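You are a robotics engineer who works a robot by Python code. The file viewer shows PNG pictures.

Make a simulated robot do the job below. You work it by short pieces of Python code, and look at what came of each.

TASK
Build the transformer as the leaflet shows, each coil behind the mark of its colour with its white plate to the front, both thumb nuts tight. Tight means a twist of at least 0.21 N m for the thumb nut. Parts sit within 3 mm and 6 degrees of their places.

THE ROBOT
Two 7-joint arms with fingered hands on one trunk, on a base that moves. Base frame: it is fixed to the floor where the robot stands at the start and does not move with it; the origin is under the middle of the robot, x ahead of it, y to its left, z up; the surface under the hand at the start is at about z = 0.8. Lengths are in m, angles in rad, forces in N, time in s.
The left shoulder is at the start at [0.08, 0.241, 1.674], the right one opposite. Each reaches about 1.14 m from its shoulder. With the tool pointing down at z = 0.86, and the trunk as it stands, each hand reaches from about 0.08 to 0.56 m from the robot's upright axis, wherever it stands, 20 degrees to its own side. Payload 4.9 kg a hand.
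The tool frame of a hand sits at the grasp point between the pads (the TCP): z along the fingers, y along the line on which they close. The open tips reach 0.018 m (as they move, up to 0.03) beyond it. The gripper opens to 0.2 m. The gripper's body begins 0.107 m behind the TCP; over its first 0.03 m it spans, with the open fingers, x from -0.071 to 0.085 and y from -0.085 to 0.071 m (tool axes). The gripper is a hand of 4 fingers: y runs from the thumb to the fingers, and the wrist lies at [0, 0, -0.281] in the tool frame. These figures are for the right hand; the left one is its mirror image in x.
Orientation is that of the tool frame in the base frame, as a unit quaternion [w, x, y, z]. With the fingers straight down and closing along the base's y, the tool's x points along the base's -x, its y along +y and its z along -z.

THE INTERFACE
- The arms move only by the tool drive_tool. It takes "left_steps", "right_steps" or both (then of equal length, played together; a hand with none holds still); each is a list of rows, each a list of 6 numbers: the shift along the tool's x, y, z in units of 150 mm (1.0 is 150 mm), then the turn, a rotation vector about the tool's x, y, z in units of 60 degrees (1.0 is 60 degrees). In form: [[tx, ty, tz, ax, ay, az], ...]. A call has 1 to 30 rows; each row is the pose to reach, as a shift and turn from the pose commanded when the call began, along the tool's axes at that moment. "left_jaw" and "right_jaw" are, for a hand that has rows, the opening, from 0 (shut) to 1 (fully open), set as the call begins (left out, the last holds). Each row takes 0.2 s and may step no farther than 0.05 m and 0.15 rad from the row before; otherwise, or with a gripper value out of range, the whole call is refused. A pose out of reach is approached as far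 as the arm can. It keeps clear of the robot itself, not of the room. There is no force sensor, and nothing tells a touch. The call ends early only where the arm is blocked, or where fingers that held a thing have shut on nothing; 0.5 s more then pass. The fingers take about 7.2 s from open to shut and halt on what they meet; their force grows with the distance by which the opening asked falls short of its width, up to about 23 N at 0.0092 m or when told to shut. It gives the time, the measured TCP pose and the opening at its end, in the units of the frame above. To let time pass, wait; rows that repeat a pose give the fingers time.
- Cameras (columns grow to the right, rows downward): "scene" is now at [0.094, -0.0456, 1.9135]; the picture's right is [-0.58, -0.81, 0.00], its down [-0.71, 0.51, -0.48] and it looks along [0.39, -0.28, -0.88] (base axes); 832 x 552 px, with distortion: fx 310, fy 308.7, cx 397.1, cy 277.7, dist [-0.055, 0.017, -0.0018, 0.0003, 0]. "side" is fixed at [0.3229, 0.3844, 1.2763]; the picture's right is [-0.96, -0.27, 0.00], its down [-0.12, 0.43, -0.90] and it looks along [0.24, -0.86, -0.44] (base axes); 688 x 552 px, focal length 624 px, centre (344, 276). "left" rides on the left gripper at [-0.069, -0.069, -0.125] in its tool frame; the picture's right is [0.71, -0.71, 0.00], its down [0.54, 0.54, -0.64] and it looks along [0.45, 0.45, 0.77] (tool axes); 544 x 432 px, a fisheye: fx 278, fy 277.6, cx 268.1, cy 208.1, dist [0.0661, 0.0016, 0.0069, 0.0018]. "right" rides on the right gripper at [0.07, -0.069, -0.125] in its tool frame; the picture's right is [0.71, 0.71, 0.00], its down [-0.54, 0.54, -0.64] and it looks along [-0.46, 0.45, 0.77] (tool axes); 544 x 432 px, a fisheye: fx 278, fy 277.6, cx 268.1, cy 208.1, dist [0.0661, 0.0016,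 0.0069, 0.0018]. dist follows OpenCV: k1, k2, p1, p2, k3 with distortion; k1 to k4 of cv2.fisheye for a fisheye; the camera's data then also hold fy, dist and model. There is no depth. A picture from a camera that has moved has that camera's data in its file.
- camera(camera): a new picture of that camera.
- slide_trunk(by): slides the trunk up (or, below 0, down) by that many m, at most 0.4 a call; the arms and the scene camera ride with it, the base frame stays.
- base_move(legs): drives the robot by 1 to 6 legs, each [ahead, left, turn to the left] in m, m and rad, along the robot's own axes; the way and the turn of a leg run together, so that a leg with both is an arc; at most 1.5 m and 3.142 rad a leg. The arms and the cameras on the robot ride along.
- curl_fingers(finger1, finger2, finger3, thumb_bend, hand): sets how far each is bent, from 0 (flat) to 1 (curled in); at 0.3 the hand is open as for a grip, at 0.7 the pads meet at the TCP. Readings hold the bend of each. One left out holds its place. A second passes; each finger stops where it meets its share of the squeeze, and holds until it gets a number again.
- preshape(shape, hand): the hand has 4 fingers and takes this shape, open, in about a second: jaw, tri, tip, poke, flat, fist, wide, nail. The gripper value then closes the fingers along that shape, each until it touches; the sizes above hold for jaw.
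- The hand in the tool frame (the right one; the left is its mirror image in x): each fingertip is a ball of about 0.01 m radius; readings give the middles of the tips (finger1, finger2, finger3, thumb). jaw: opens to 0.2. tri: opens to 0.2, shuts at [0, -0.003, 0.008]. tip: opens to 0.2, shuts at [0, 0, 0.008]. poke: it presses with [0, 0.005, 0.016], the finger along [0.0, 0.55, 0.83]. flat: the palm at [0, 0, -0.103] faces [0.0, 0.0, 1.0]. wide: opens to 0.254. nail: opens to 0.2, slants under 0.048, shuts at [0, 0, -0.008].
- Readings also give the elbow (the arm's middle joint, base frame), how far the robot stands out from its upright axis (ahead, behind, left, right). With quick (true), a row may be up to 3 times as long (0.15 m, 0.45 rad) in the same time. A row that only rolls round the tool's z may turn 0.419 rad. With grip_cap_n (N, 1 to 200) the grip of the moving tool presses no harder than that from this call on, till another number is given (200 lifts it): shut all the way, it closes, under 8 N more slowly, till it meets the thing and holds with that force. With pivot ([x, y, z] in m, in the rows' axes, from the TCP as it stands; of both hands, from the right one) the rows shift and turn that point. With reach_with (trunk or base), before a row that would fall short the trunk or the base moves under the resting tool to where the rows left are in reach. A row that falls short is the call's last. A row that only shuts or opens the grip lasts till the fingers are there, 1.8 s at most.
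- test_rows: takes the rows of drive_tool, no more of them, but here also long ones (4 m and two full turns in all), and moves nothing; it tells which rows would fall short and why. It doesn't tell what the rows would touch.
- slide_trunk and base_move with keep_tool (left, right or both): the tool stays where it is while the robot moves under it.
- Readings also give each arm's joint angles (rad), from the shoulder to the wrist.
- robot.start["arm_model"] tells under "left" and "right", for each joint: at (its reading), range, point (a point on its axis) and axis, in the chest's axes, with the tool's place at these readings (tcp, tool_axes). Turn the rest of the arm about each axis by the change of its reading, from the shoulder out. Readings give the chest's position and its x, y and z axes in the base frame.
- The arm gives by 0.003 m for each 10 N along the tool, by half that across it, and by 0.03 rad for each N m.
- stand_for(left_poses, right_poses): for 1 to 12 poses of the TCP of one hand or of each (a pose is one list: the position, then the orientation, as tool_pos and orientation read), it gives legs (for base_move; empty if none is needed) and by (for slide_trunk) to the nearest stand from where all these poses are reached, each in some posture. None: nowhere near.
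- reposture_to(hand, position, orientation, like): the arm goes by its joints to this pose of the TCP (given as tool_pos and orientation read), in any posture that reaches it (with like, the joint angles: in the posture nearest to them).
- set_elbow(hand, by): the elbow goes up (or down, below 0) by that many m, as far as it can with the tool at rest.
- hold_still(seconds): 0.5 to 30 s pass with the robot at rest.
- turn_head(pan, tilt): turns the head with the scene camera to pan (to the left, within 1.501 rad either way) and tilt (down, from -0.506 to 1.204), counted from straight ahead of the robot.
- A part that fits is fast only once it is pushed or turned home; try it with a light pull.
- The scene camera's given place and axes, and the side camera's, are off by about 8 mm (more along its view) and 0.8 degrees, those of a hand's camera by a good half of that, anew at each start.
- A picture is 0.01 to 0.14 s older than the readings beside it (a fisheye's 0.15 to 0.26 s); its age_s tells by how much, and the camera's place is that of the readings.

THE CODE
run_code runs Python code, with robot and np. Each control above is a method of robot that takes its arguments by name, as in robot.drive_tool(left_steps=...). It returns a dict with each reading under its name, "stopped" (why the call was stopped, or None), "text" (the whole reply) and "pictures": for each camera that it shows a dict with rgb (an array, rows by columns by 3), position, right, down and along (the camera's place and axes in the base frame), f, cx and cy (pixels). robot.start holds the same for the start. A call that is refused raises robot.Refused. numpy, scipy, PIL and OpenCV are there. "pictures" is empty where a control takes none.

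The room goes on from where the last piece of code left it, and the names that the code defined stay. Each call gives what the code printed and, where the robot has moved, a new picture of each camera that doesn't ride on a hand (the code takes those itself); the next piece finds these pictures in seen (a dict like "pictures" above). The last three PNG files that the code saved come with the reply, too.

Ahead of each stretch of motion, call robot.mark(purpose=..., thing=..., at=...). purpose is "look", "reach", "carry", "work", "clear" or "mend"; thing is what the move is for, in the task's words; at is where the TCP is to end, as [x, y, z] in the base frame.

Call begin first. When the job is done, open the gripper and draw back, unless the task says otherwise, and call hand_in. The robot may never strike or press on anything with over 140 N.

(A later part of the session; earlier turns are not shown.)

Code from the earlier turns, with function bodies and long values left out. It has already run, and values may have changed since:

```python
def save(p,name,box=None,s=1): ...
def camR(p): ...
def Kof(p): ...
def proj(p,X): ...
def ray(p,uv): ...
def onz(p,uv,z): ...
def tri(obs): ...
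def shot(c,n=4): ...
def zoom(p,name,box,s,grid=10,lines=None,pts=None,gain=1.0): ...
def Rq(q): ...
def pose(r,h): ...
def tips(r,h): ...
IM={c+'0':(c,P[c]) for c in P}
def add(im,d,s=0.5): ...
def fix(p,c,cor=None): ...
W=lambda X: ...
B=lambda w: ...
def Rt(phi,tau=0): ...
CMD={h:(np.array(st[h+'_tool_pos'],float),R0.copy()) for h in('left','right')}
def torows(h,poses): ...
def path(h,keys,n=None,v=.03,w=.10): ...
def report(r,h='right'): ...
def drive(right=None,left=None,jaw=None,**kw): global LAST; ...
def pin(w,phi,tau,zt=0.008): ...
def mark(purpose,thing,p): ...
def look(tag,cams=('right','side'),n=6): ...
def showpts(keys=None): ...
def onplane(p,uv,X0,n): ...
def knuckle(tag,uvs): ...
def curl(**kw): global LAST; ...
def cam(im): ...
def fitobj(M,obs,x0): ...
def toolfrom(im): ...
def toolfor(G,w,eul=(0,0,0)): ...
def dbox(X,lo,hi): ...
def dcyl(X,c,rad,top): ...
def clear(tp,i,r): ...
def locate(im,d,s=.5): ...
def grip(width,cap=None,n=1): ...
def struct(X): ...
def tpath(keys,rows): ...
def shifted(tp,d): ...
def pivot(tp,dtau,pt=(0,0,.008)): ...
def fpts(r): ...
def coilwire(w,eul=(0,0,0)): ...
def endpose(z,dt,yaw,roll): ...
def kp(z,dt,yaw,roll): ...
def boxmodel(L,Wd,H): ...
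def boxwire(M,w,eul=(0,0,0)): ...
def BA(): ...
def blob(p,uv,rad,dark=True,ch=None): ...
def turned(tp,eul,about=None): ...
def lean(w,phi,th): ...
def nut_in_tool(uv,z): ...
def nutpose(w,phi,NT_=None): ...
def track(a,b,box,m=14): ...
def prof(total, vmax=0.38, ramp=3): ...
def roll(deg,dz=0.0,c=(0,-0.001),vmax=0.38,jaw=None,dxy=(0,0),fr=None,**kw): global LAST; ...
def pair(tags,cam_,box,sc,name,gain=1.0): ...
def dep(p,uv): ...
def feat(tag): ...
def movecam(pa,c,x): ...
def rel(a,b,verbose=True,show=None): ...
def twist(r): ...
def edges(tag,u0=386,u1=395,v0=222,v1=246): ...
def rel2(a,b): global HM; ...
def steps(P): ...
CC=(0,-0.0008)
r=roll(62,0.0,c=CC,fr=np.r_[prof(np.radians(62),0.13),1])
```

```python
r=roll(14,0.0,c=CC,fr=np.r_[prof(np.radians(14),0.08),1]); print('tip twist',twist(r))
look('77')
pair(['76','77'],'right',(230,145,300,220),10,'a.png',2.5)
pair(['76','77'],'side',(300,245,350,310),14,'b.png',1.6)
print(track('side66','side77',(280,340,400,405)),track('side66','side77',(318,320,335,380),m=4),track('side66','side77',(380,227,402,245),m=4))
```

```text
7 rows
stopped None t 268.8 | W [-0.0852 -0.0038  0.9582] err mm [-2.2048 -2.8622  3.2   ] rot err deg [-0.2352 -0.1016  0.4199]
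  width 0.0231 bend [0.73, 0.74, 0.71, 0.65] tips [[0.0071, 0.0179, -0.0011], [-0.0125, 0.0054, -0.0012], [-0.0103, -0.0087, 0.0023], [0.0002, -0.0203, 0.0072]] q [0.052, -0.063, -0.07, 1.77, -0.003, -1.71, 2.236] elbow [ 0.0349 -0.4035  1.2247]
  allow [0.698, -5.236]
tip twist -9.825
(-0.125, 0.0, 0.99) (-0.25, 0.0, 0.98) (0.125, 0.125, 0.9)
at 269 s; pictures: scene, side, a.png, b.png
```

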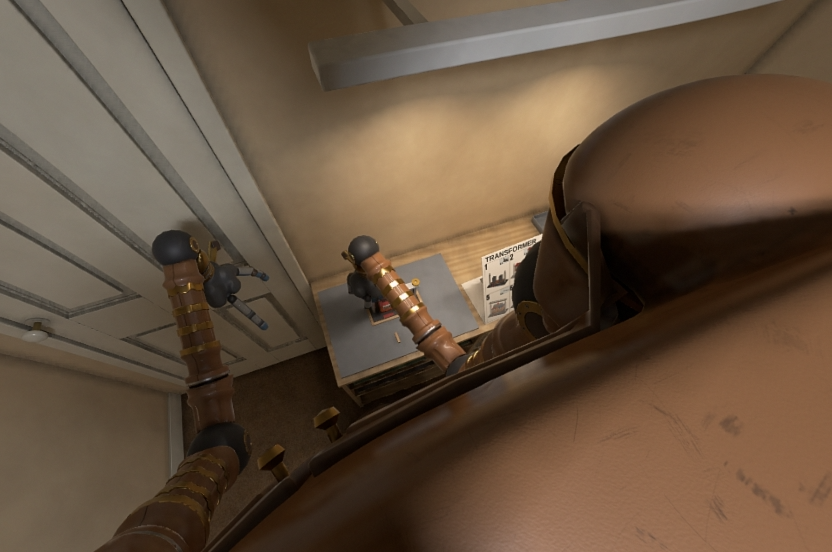

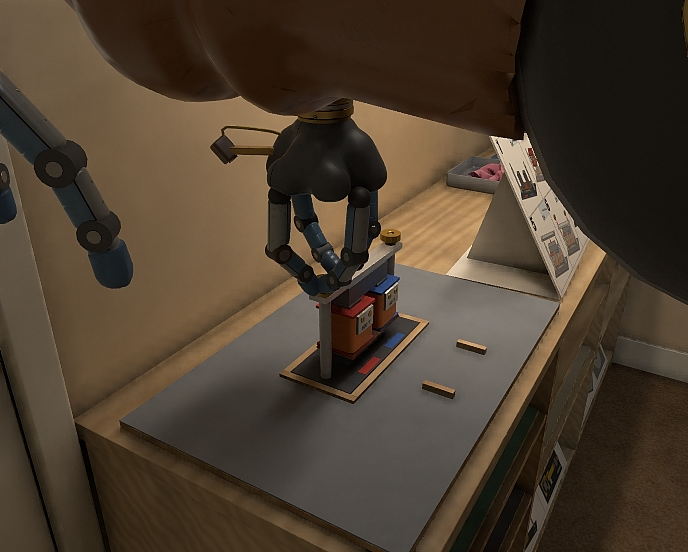

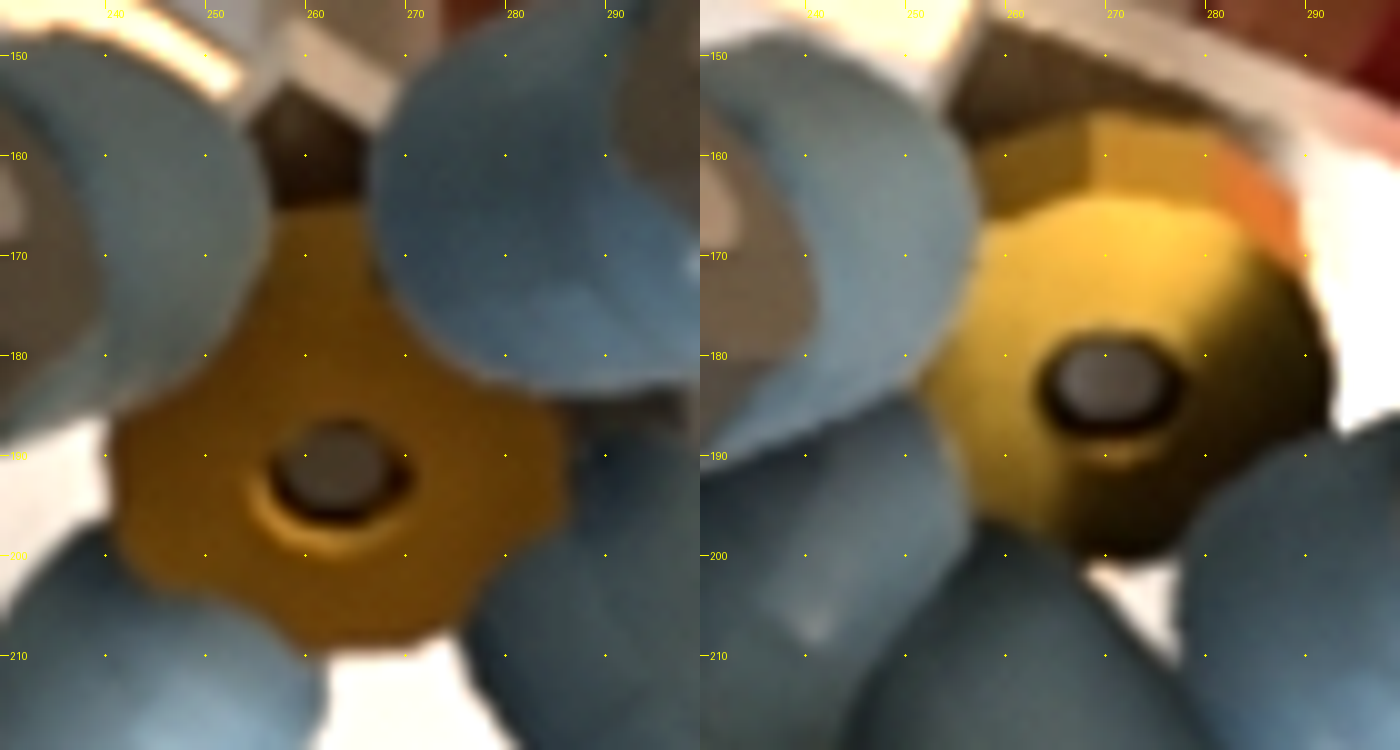

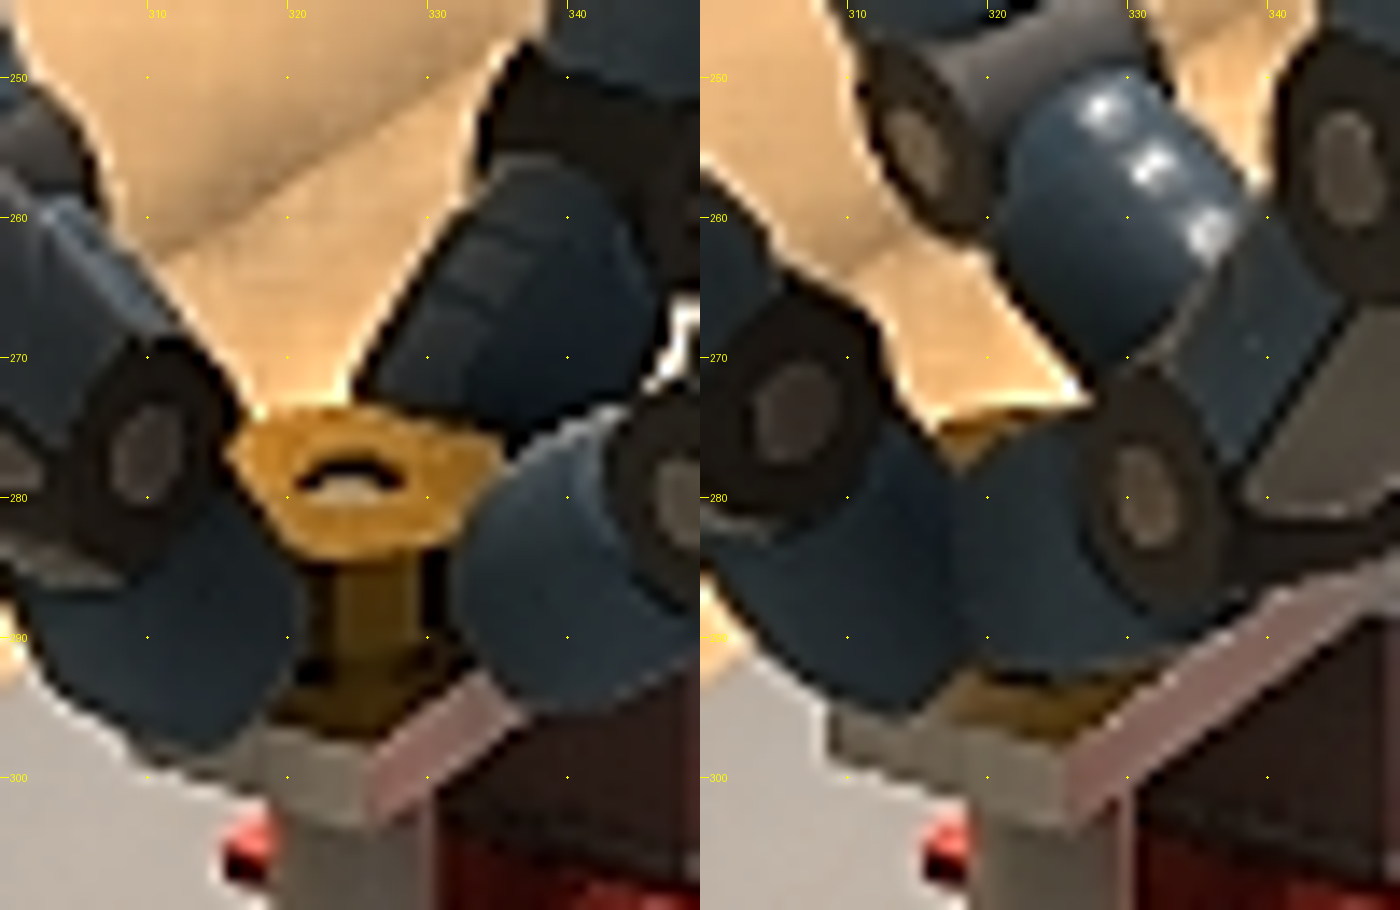

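```python
mark('clear','thumb nut',shifted(CMD['right'],[0,0,.04]))
r=grip(0.046)
look('78')
rel2('76','78')
pair(['76','78'],'right',(230,145,300,220),10,'a.png',2.5)
pair(['76','78'],'side',(300,245,350,310),14,'b.png',1.6)
pair(['63','66','78'],'side',(372,215,410,260),13,'c.png',1.6)
print(track('side66','side78',(280,340,400,405)),track('side66','side78',(318,320,335,380),m=4),track('side66','side78',(380,227,402,245),m=4))
```

```text
stopped None t 270.4 | W [-0.0832 -0.001   0.9555] err mm [-0.1697 -0.1129  0.5   ] rot err deg [ 0.2225 -0.1272 -0.0878]
  width 0.0457 bend [0.61, 0.61, 0.61, 0.61] tips [[0.0335, 0.0008, 0.0079], [-0.0002, 0.0329, 0.0083], [-0.0331, 0.0003, 0.0084], [-0.0001, -0.0326, 0.0082]] q [0.054, -0.065, -0.068, 1.77, -0.009, -1.698, 2.241] elbow [ 0.0327 -0.4     1.224 ]
76 -> 78 n 3144 d mm [ 0.56 -0.31  1.86] rot deg [  0.184  -0.194 -14.637] med res 0.55
(-0.125, 0.0, 0.99) (-0.125, 0.0, 0.98) (0.125, 0.0, 0.78)
at 270 s; pictures: scene, side, a.png, b.png, c.png
```

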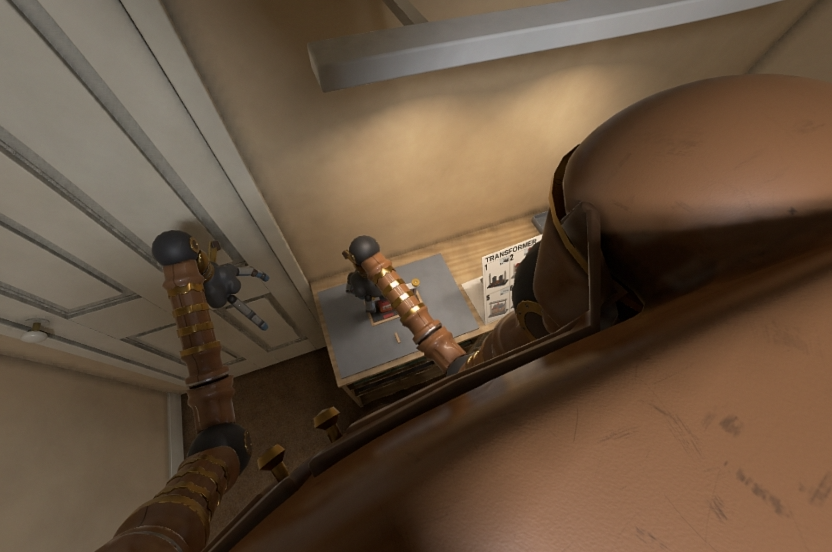

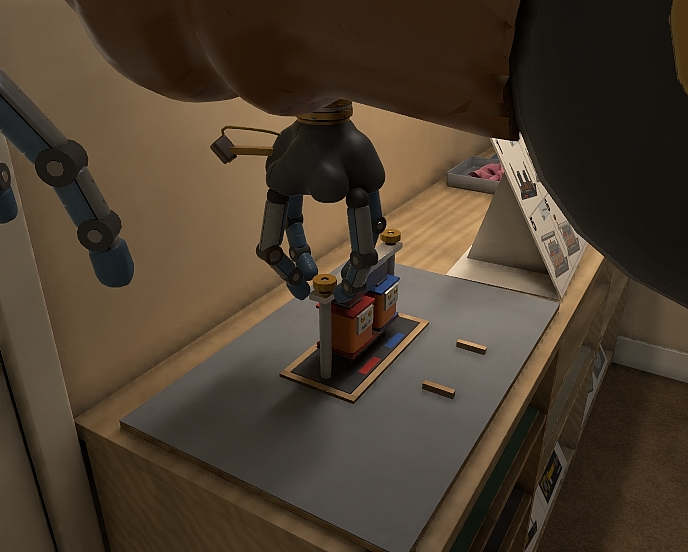

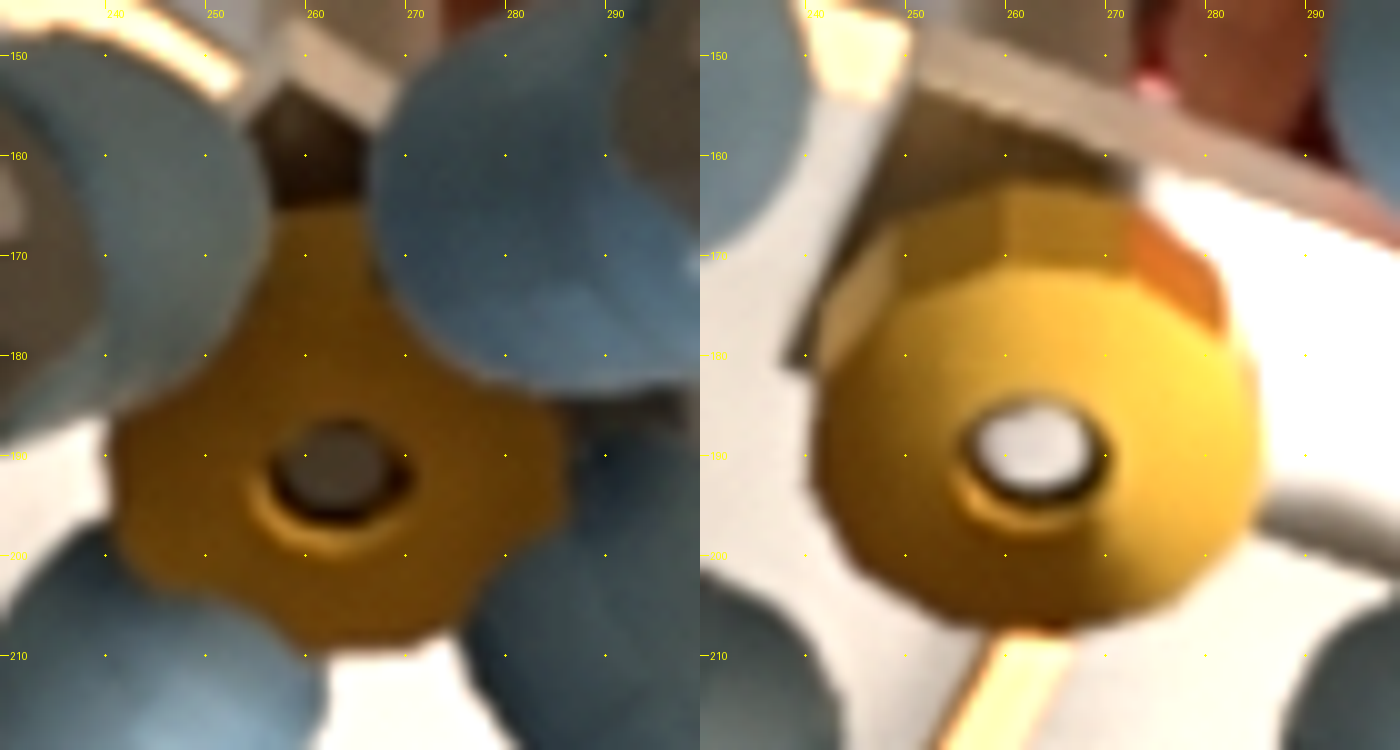

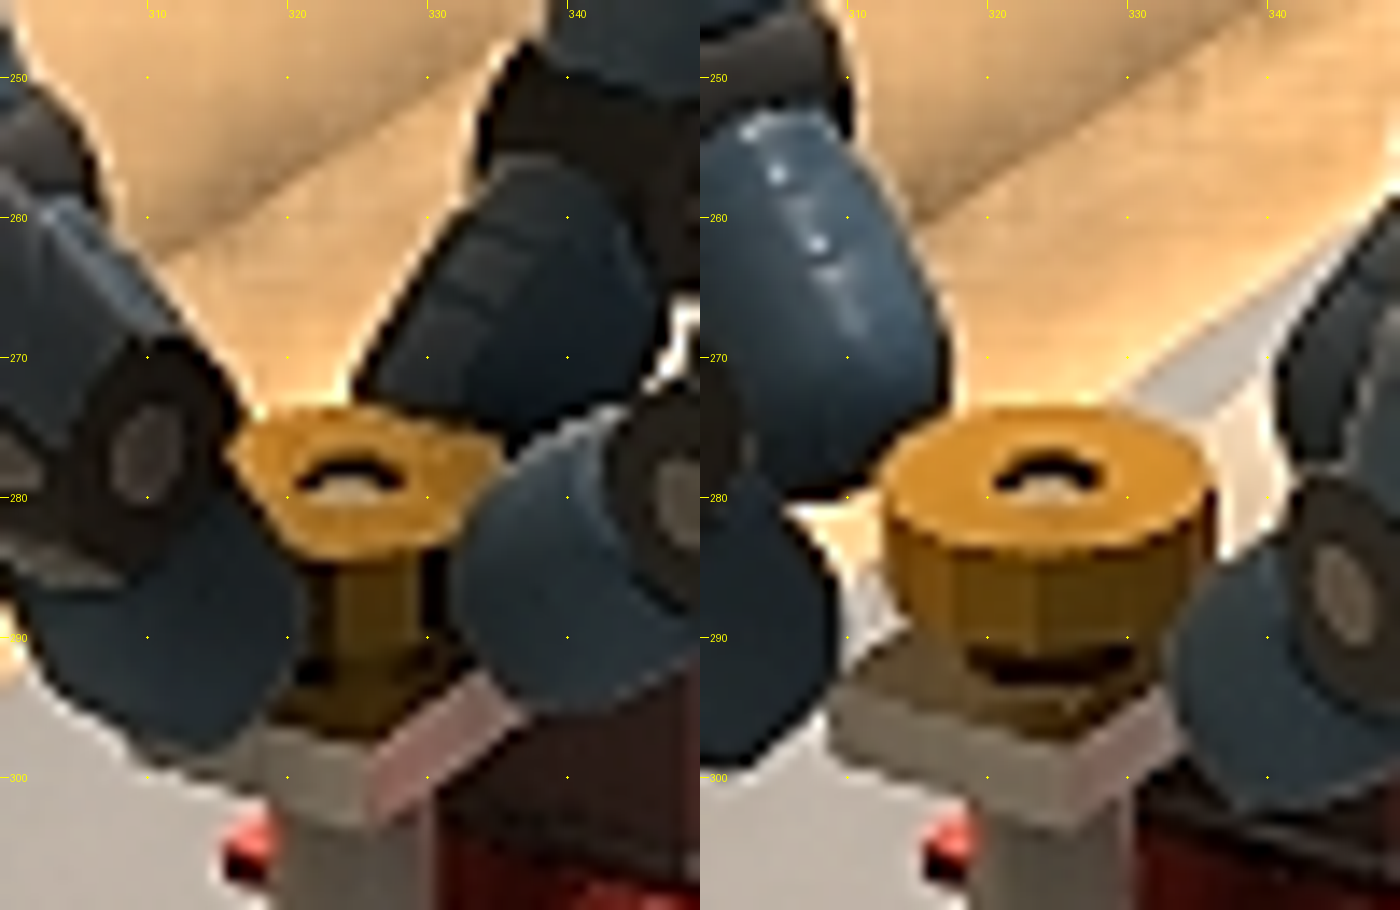

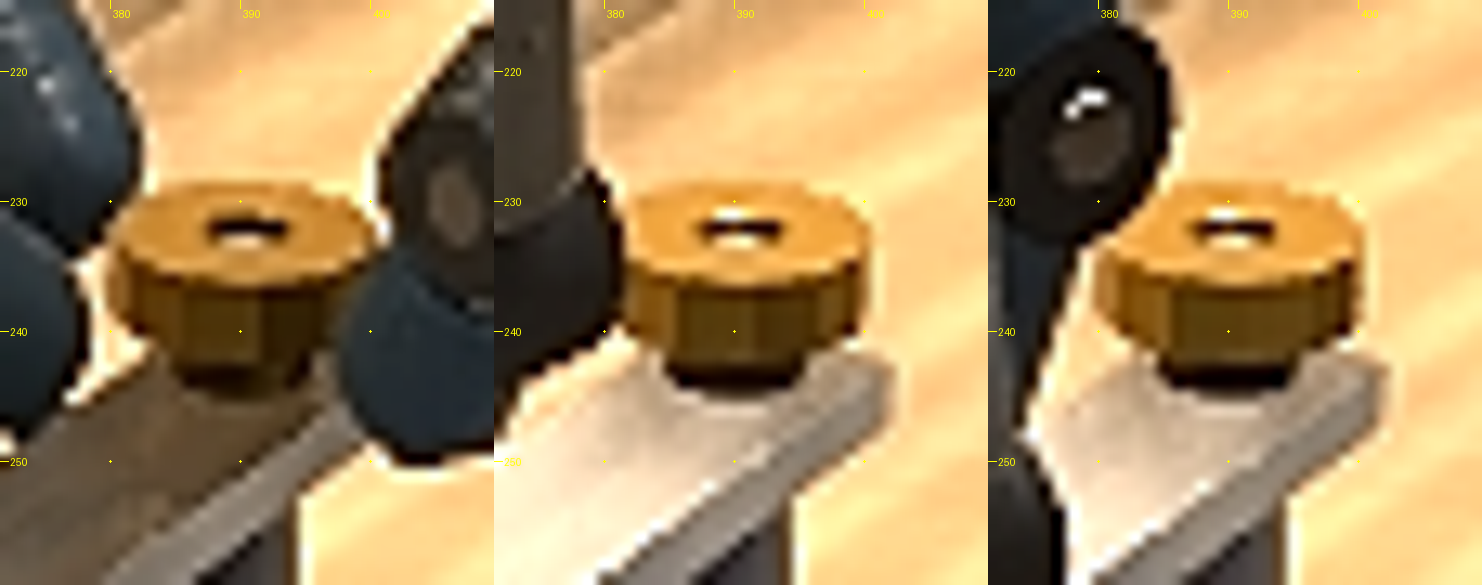

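```python
c0=CMD['right']
keys=[shifted(c0,[0,-0.002,0.04]),shifted(c0,[0.10,-0.15,0.16])]
P=tpath(keys,[4,14]); print(steps(P)); print(robot.test_rows(right_steps=torows('right',P))['text'])
mark('clear','thumb nut',keys[-1])
r=drive(P,jaw=0.6)
h,s,sc=look('79',cams=('right','side','scene'),n=10)
zoom(s,'a.png',(270,215,440,410),5.5,grid=20,gain=1.5)
zoom(sc,'b.png',(345,255,465,350),9,grid=20,gain=1.3)
zoom(h,'c.png',(0,0,544,432),2.2,grid=50,gain=1.3)
```

```text
(np.float64(0.030637776749243728), 0.0)
every row is in reach
right fingertips at the last pose, as now bent (base frame): [[0.366, -0.311, 1.107], [0.321, -0.316, 1.107], [0.315, -0.27, 1.107], [0.36, -0.265, 1.107]]
stopped None t 275.1 | W [ 0.0173 -0.1507  1.1152] err mm [0.2332 0.1885 0.2   ] rot err deg [ 0.2223 -0.1271 -0.0508]
  width 0.1198 bend [0.46, 0.46, 0.46, 0.46] tips [[0.0703, 0.0002, 0.0079], [0.0001, 0.0688, 0.0083], [-0.0691, 0.0002, 0.008], [0.0001, -0.0702, 0.0084]] q [-0.574, -0.461, 0.55, 2.426, 0.255, -2.007, 2.41] elbow [ 0.1819 -0.5124  1.2574]
at 275 s; pictures: scene, side, a.png, b.png, c.png
```

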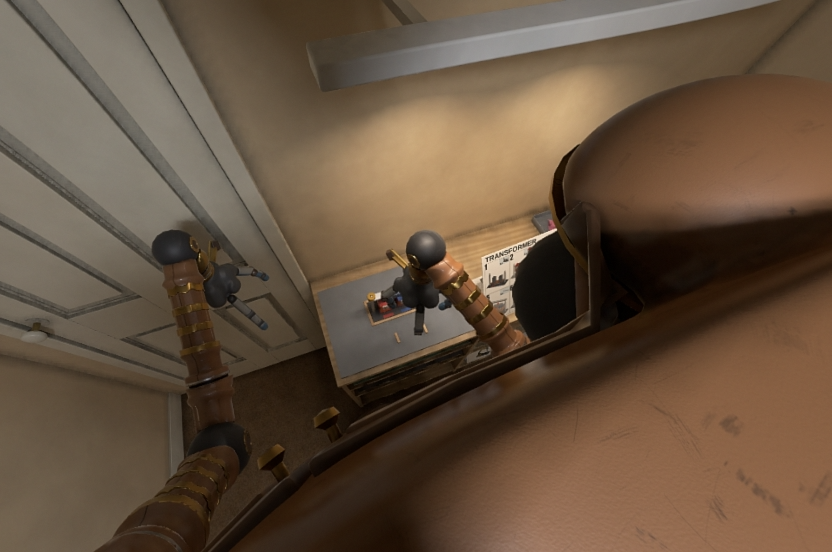

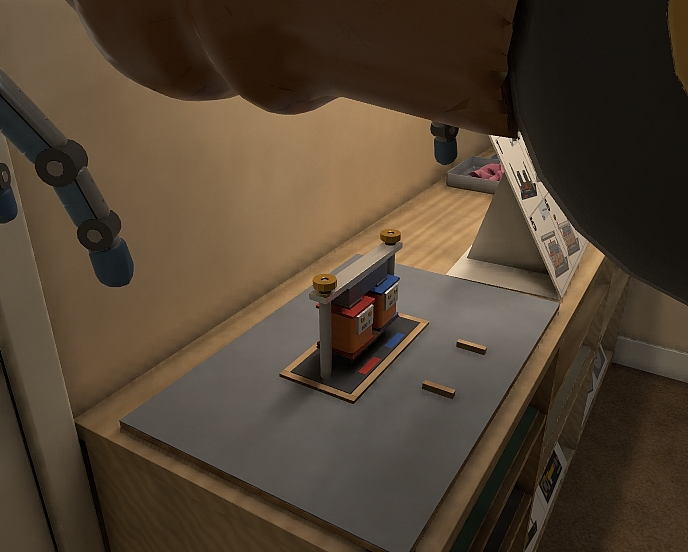

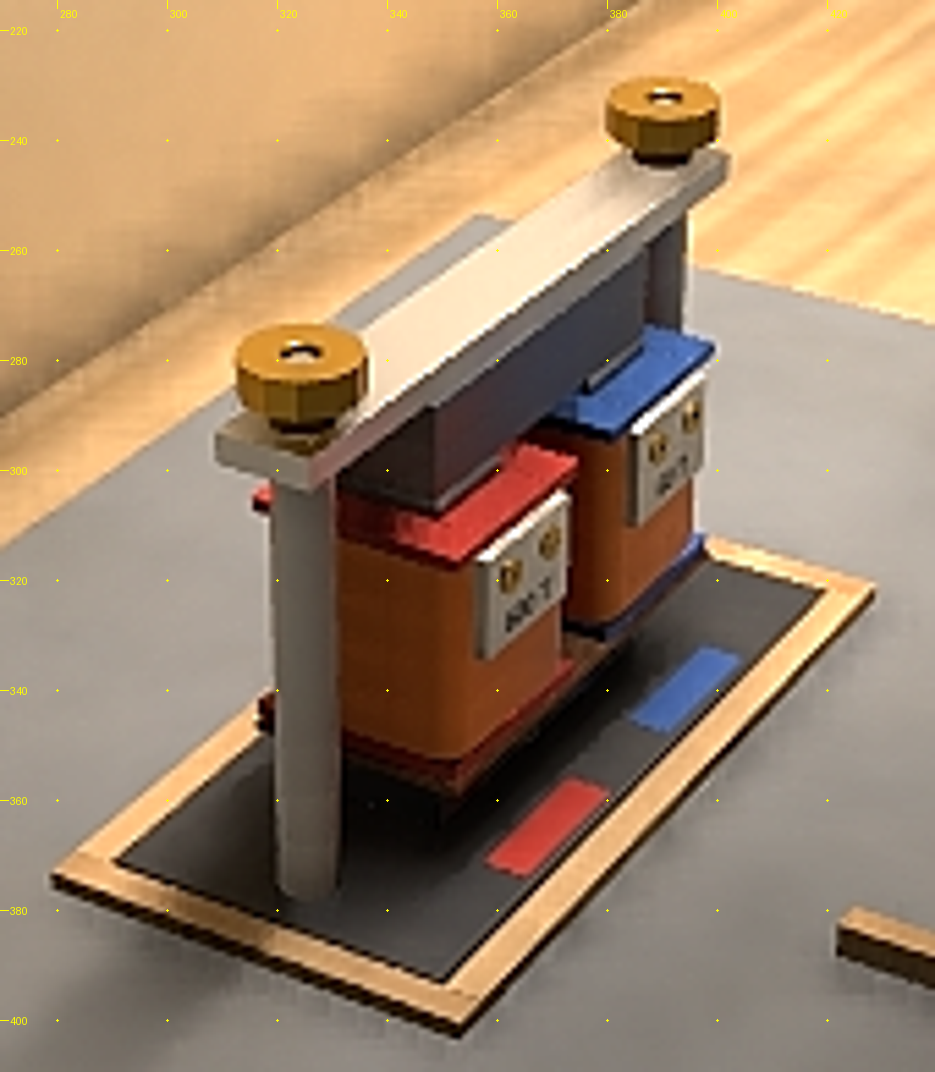

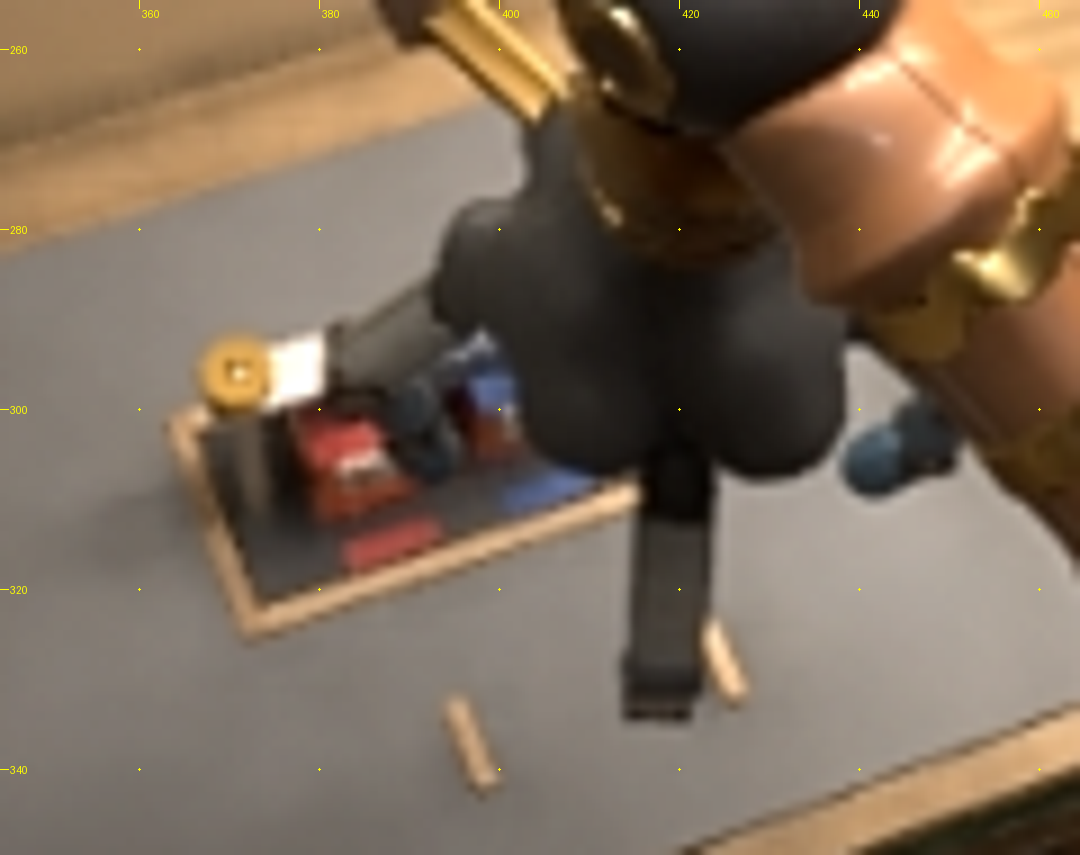

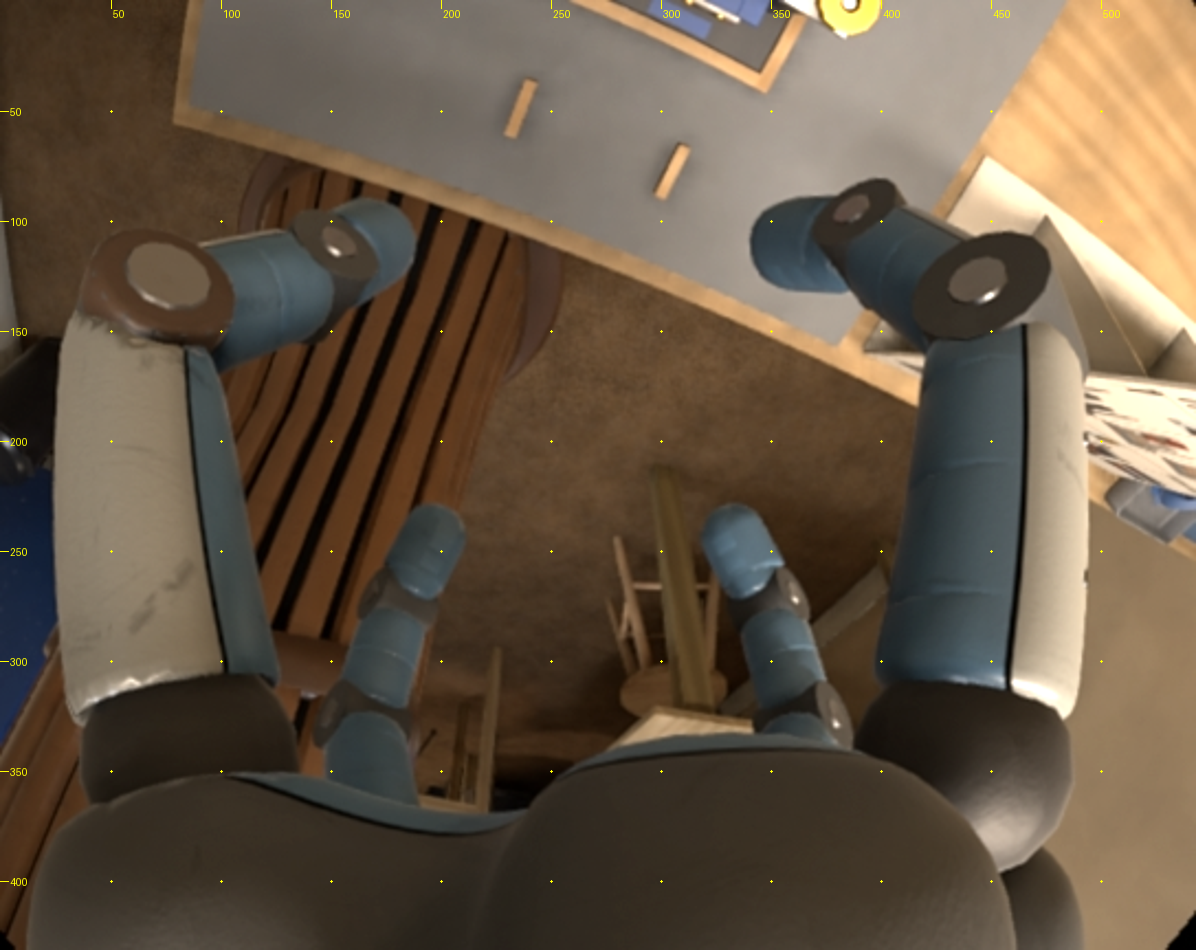

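```python
print([k for k in IM if k.startswith('side')])
pair(['47','79'],'side',(325,255,400,325),10,'a.png',2.4)
for nm,b in dict(yokeL=(342,290,356,305),yokeR=(380,262,390,276),red=(355,296,376,334),blue=(382,275,400,310),barL=(308,296,330,304),barR=(394,243,404,251),marks=(355,330,406,376)).items(): print(nm,track('side47','side79',b,m=4))
def boxl(u0,u1,v0,v1,z0,z1):
    c=lambda z:[B([u0,v0,z]),B([u1,v0,z]),B([u1,v1,z]),B([u0,v1,z]),B([u0,v0,z])]
    return [c(z0),c(z1)]+[[B([u,v,z0]),B([u,v,z1])] for u in(u0,u1) for v in (v0,v1)]
zoom(s,'b.png',(320,250,400,320),13,grid=10,gain=2.4,lines=boxl(-0.0486,0.0464,-0.014,0.0111,0.9041,0.9285))
l,=look('79',cams=('left',),n=8)
zoom(l,'c.png',(0,0,544,432),2,grid=50,gain=1.3)
```

```text
['side0', 'side1', 'side2', 'side3', 'side4', 'side5', 'side6', 'side7', 'side8', 'side9', 'side10', 'side11', 'side12', 'side13', 'side14', 'side15', 'side16', 'side17', 'side18', 'side19', 'side20', 'side21', 'side22', 'side23', 'side24', 'side25', 'side26', 'side27', 'side28', 'side29', 'side30', 'side31', 'side32', 'side33', 'side34', 'side35', 'side36', 'side37', 'side38', 'side39', 'side40', 'side41', 'side42', 'side43', 'side44', 'side45', 'side46', 'side47', 'side48', 'side49', 'side50a', 'side50', 'side51', 'side52a', 'side52', 'side53', 'side54a', 'side54', 'side55', 'side56a', 'side56', 'side57a', 'side57', 'side57b', 'side58', 'side59', 'side60a', 'side60', 'side60b', 'side61', 'side62a', 'side62', 'side63', 'side64', 'side65a', 'side65', 'side66', 'side67', 'side68', 'side69', 'side70a', 'side70b', 'side70', 'side71a', 'side71b', 'side71', 'side72a', 'side72b', 'side73a', 'side73', 'side74a', 'side74', 'side75', 'side76a', 'side76', 'side77', 'side78', 'side79']
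yokeL (-0.375, -0.75, 0.93)
yokeR (-0.25, 0.75, 0.74)
red (-0.375, 0.0, 0.93)
blue (0.0, -0.125, 0.81)
barL (-0.125, 1.125, 0.49)
barR (-0.625, 1.25, 0.7)
marks (-0.125, 0.0, 0.98)
at 275 s; pictures: a.png, b.png, c.png
```

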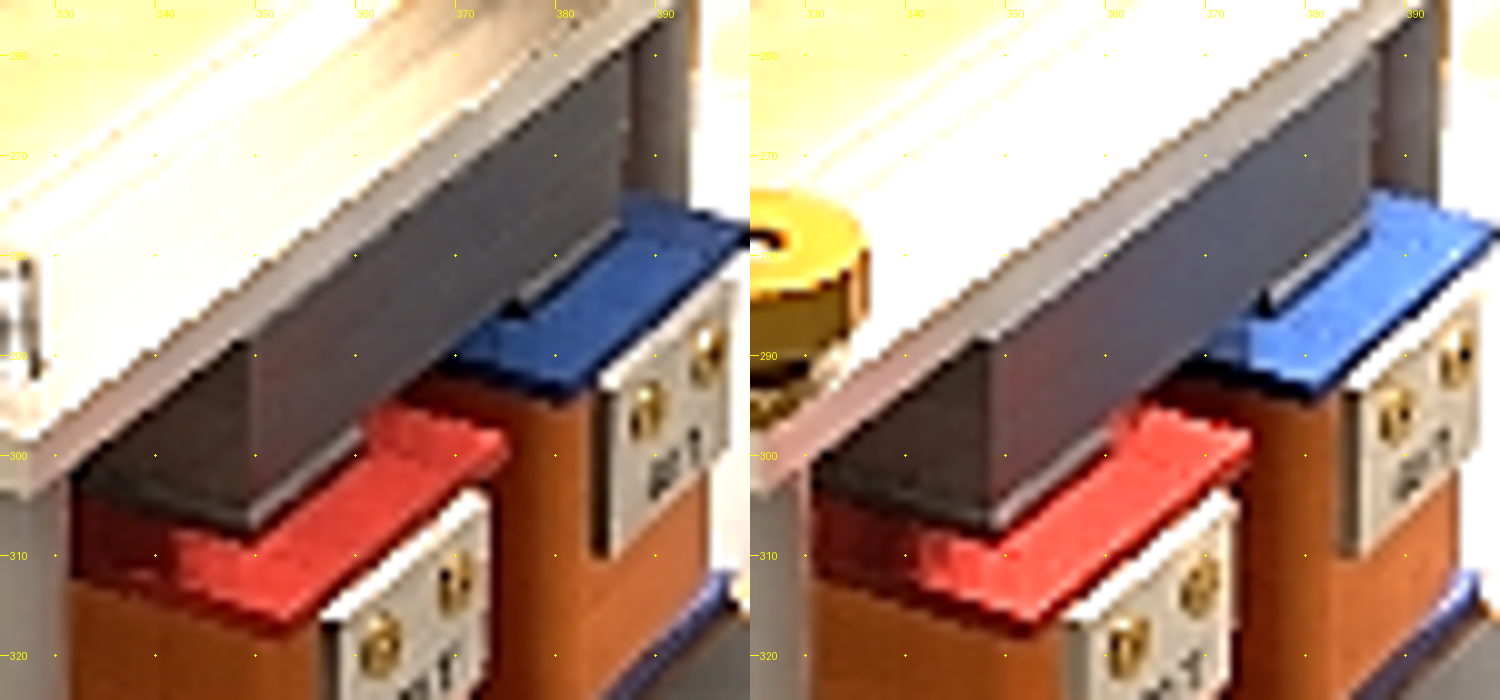

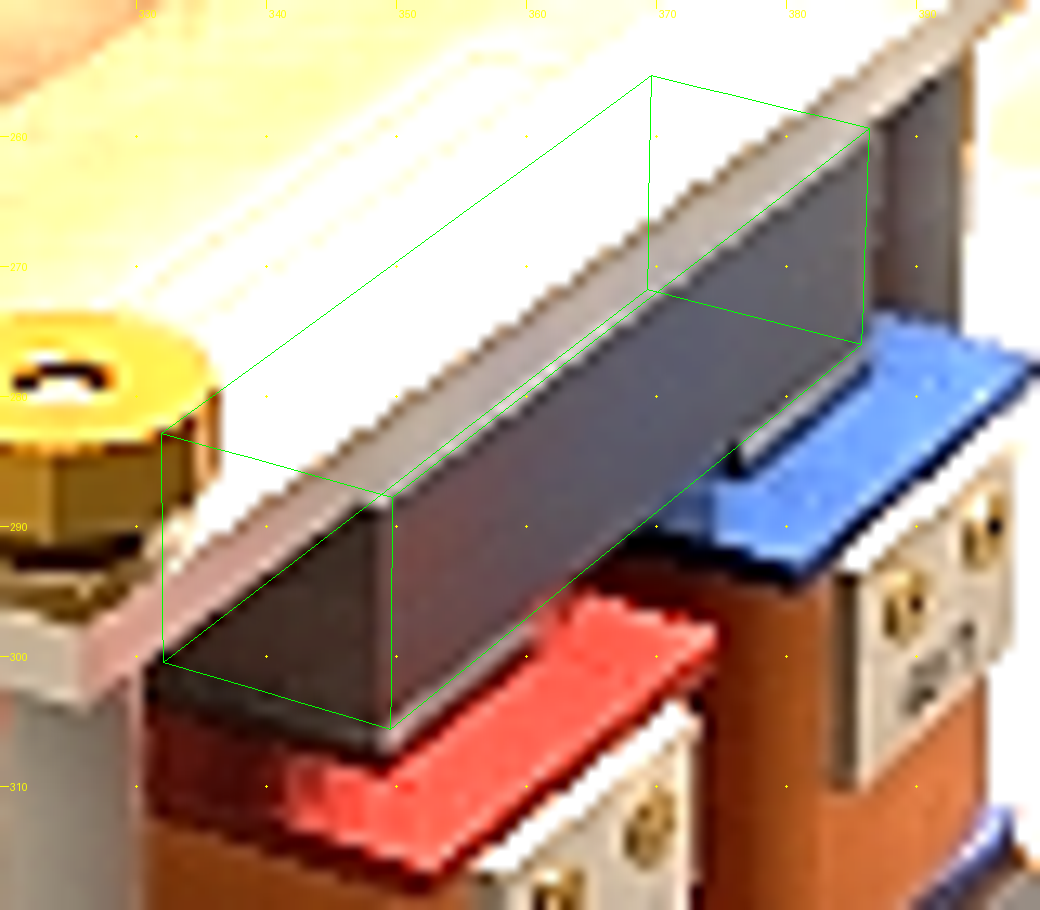

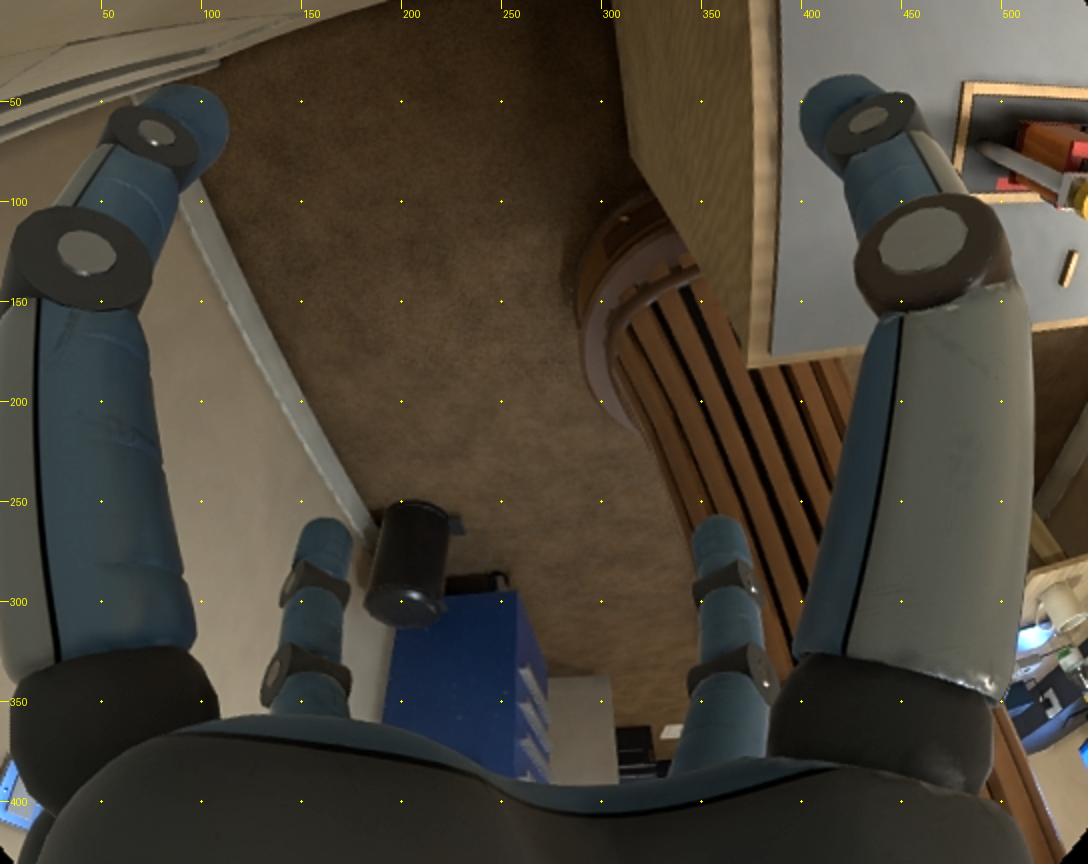

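```python
for nm,b in dict(stand=(450,230,575,295),tray=(448,165,500,192),frame=(285,365,365,403)).items(): print(nm,track('side0','side79',b,m=5))
for nm,b in dict(stick1=(418,378,458,400),stick2=(454,337,490,357)).items(): print(nm,track('side47','side79',b,m=5))
pair(['0','79'],'side',(220,130,600,540),2,'a.png',1.4)
```

```text
stand (0.0, 0.0, 0.99)
tray (0.0, 0.0, 0.99)
frame (-0.125, 0.0, 0.96)
stick1 (-0.125, 0.0, 0.98)
stick2 (-0.125, 0.0, 0.99)
at 275 s; pictures: a.png
```

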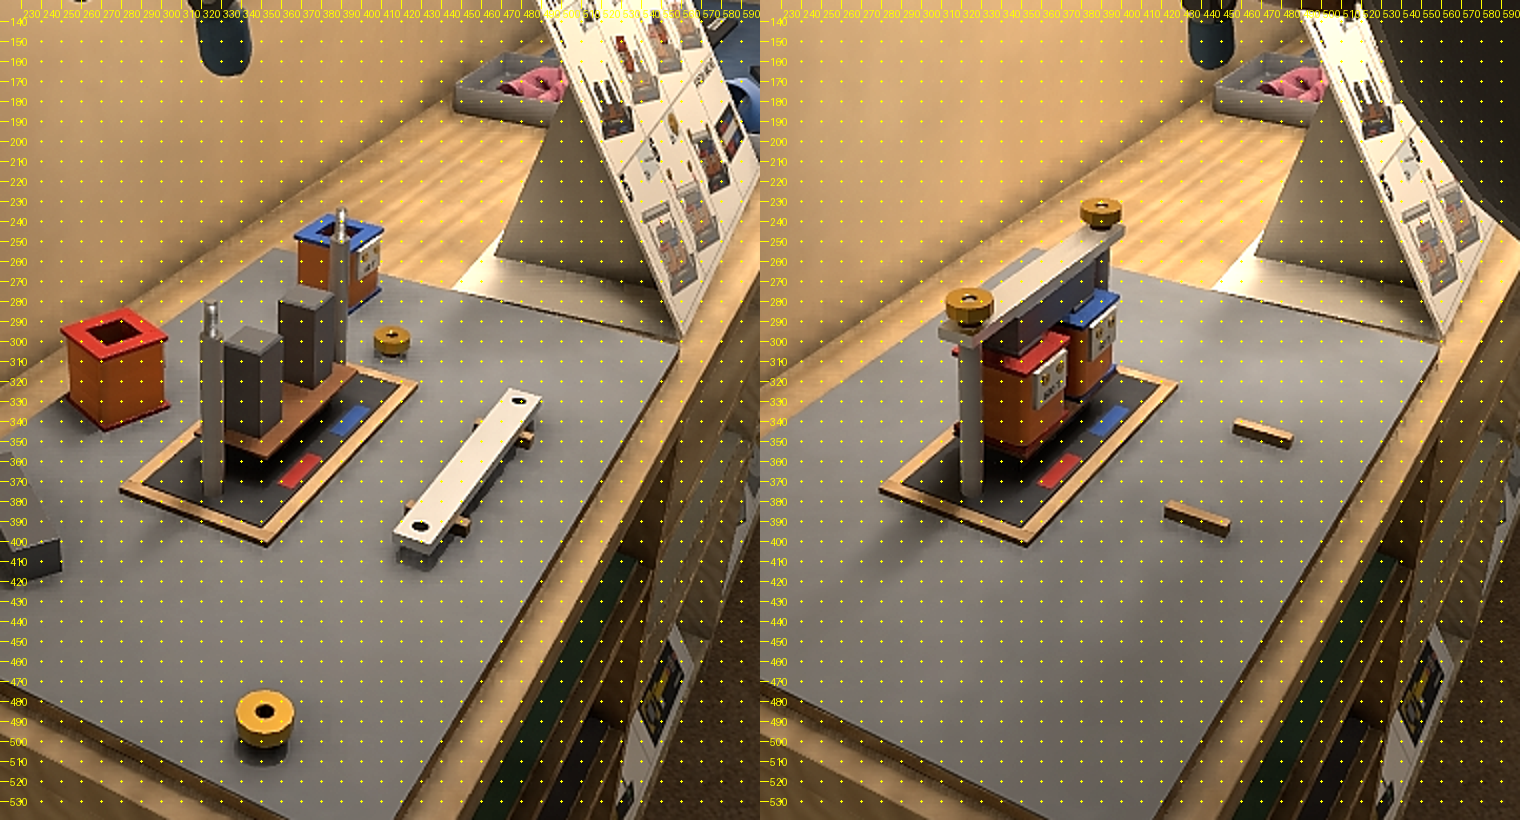

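Request:
hand_in()

```text
Handed in.
```

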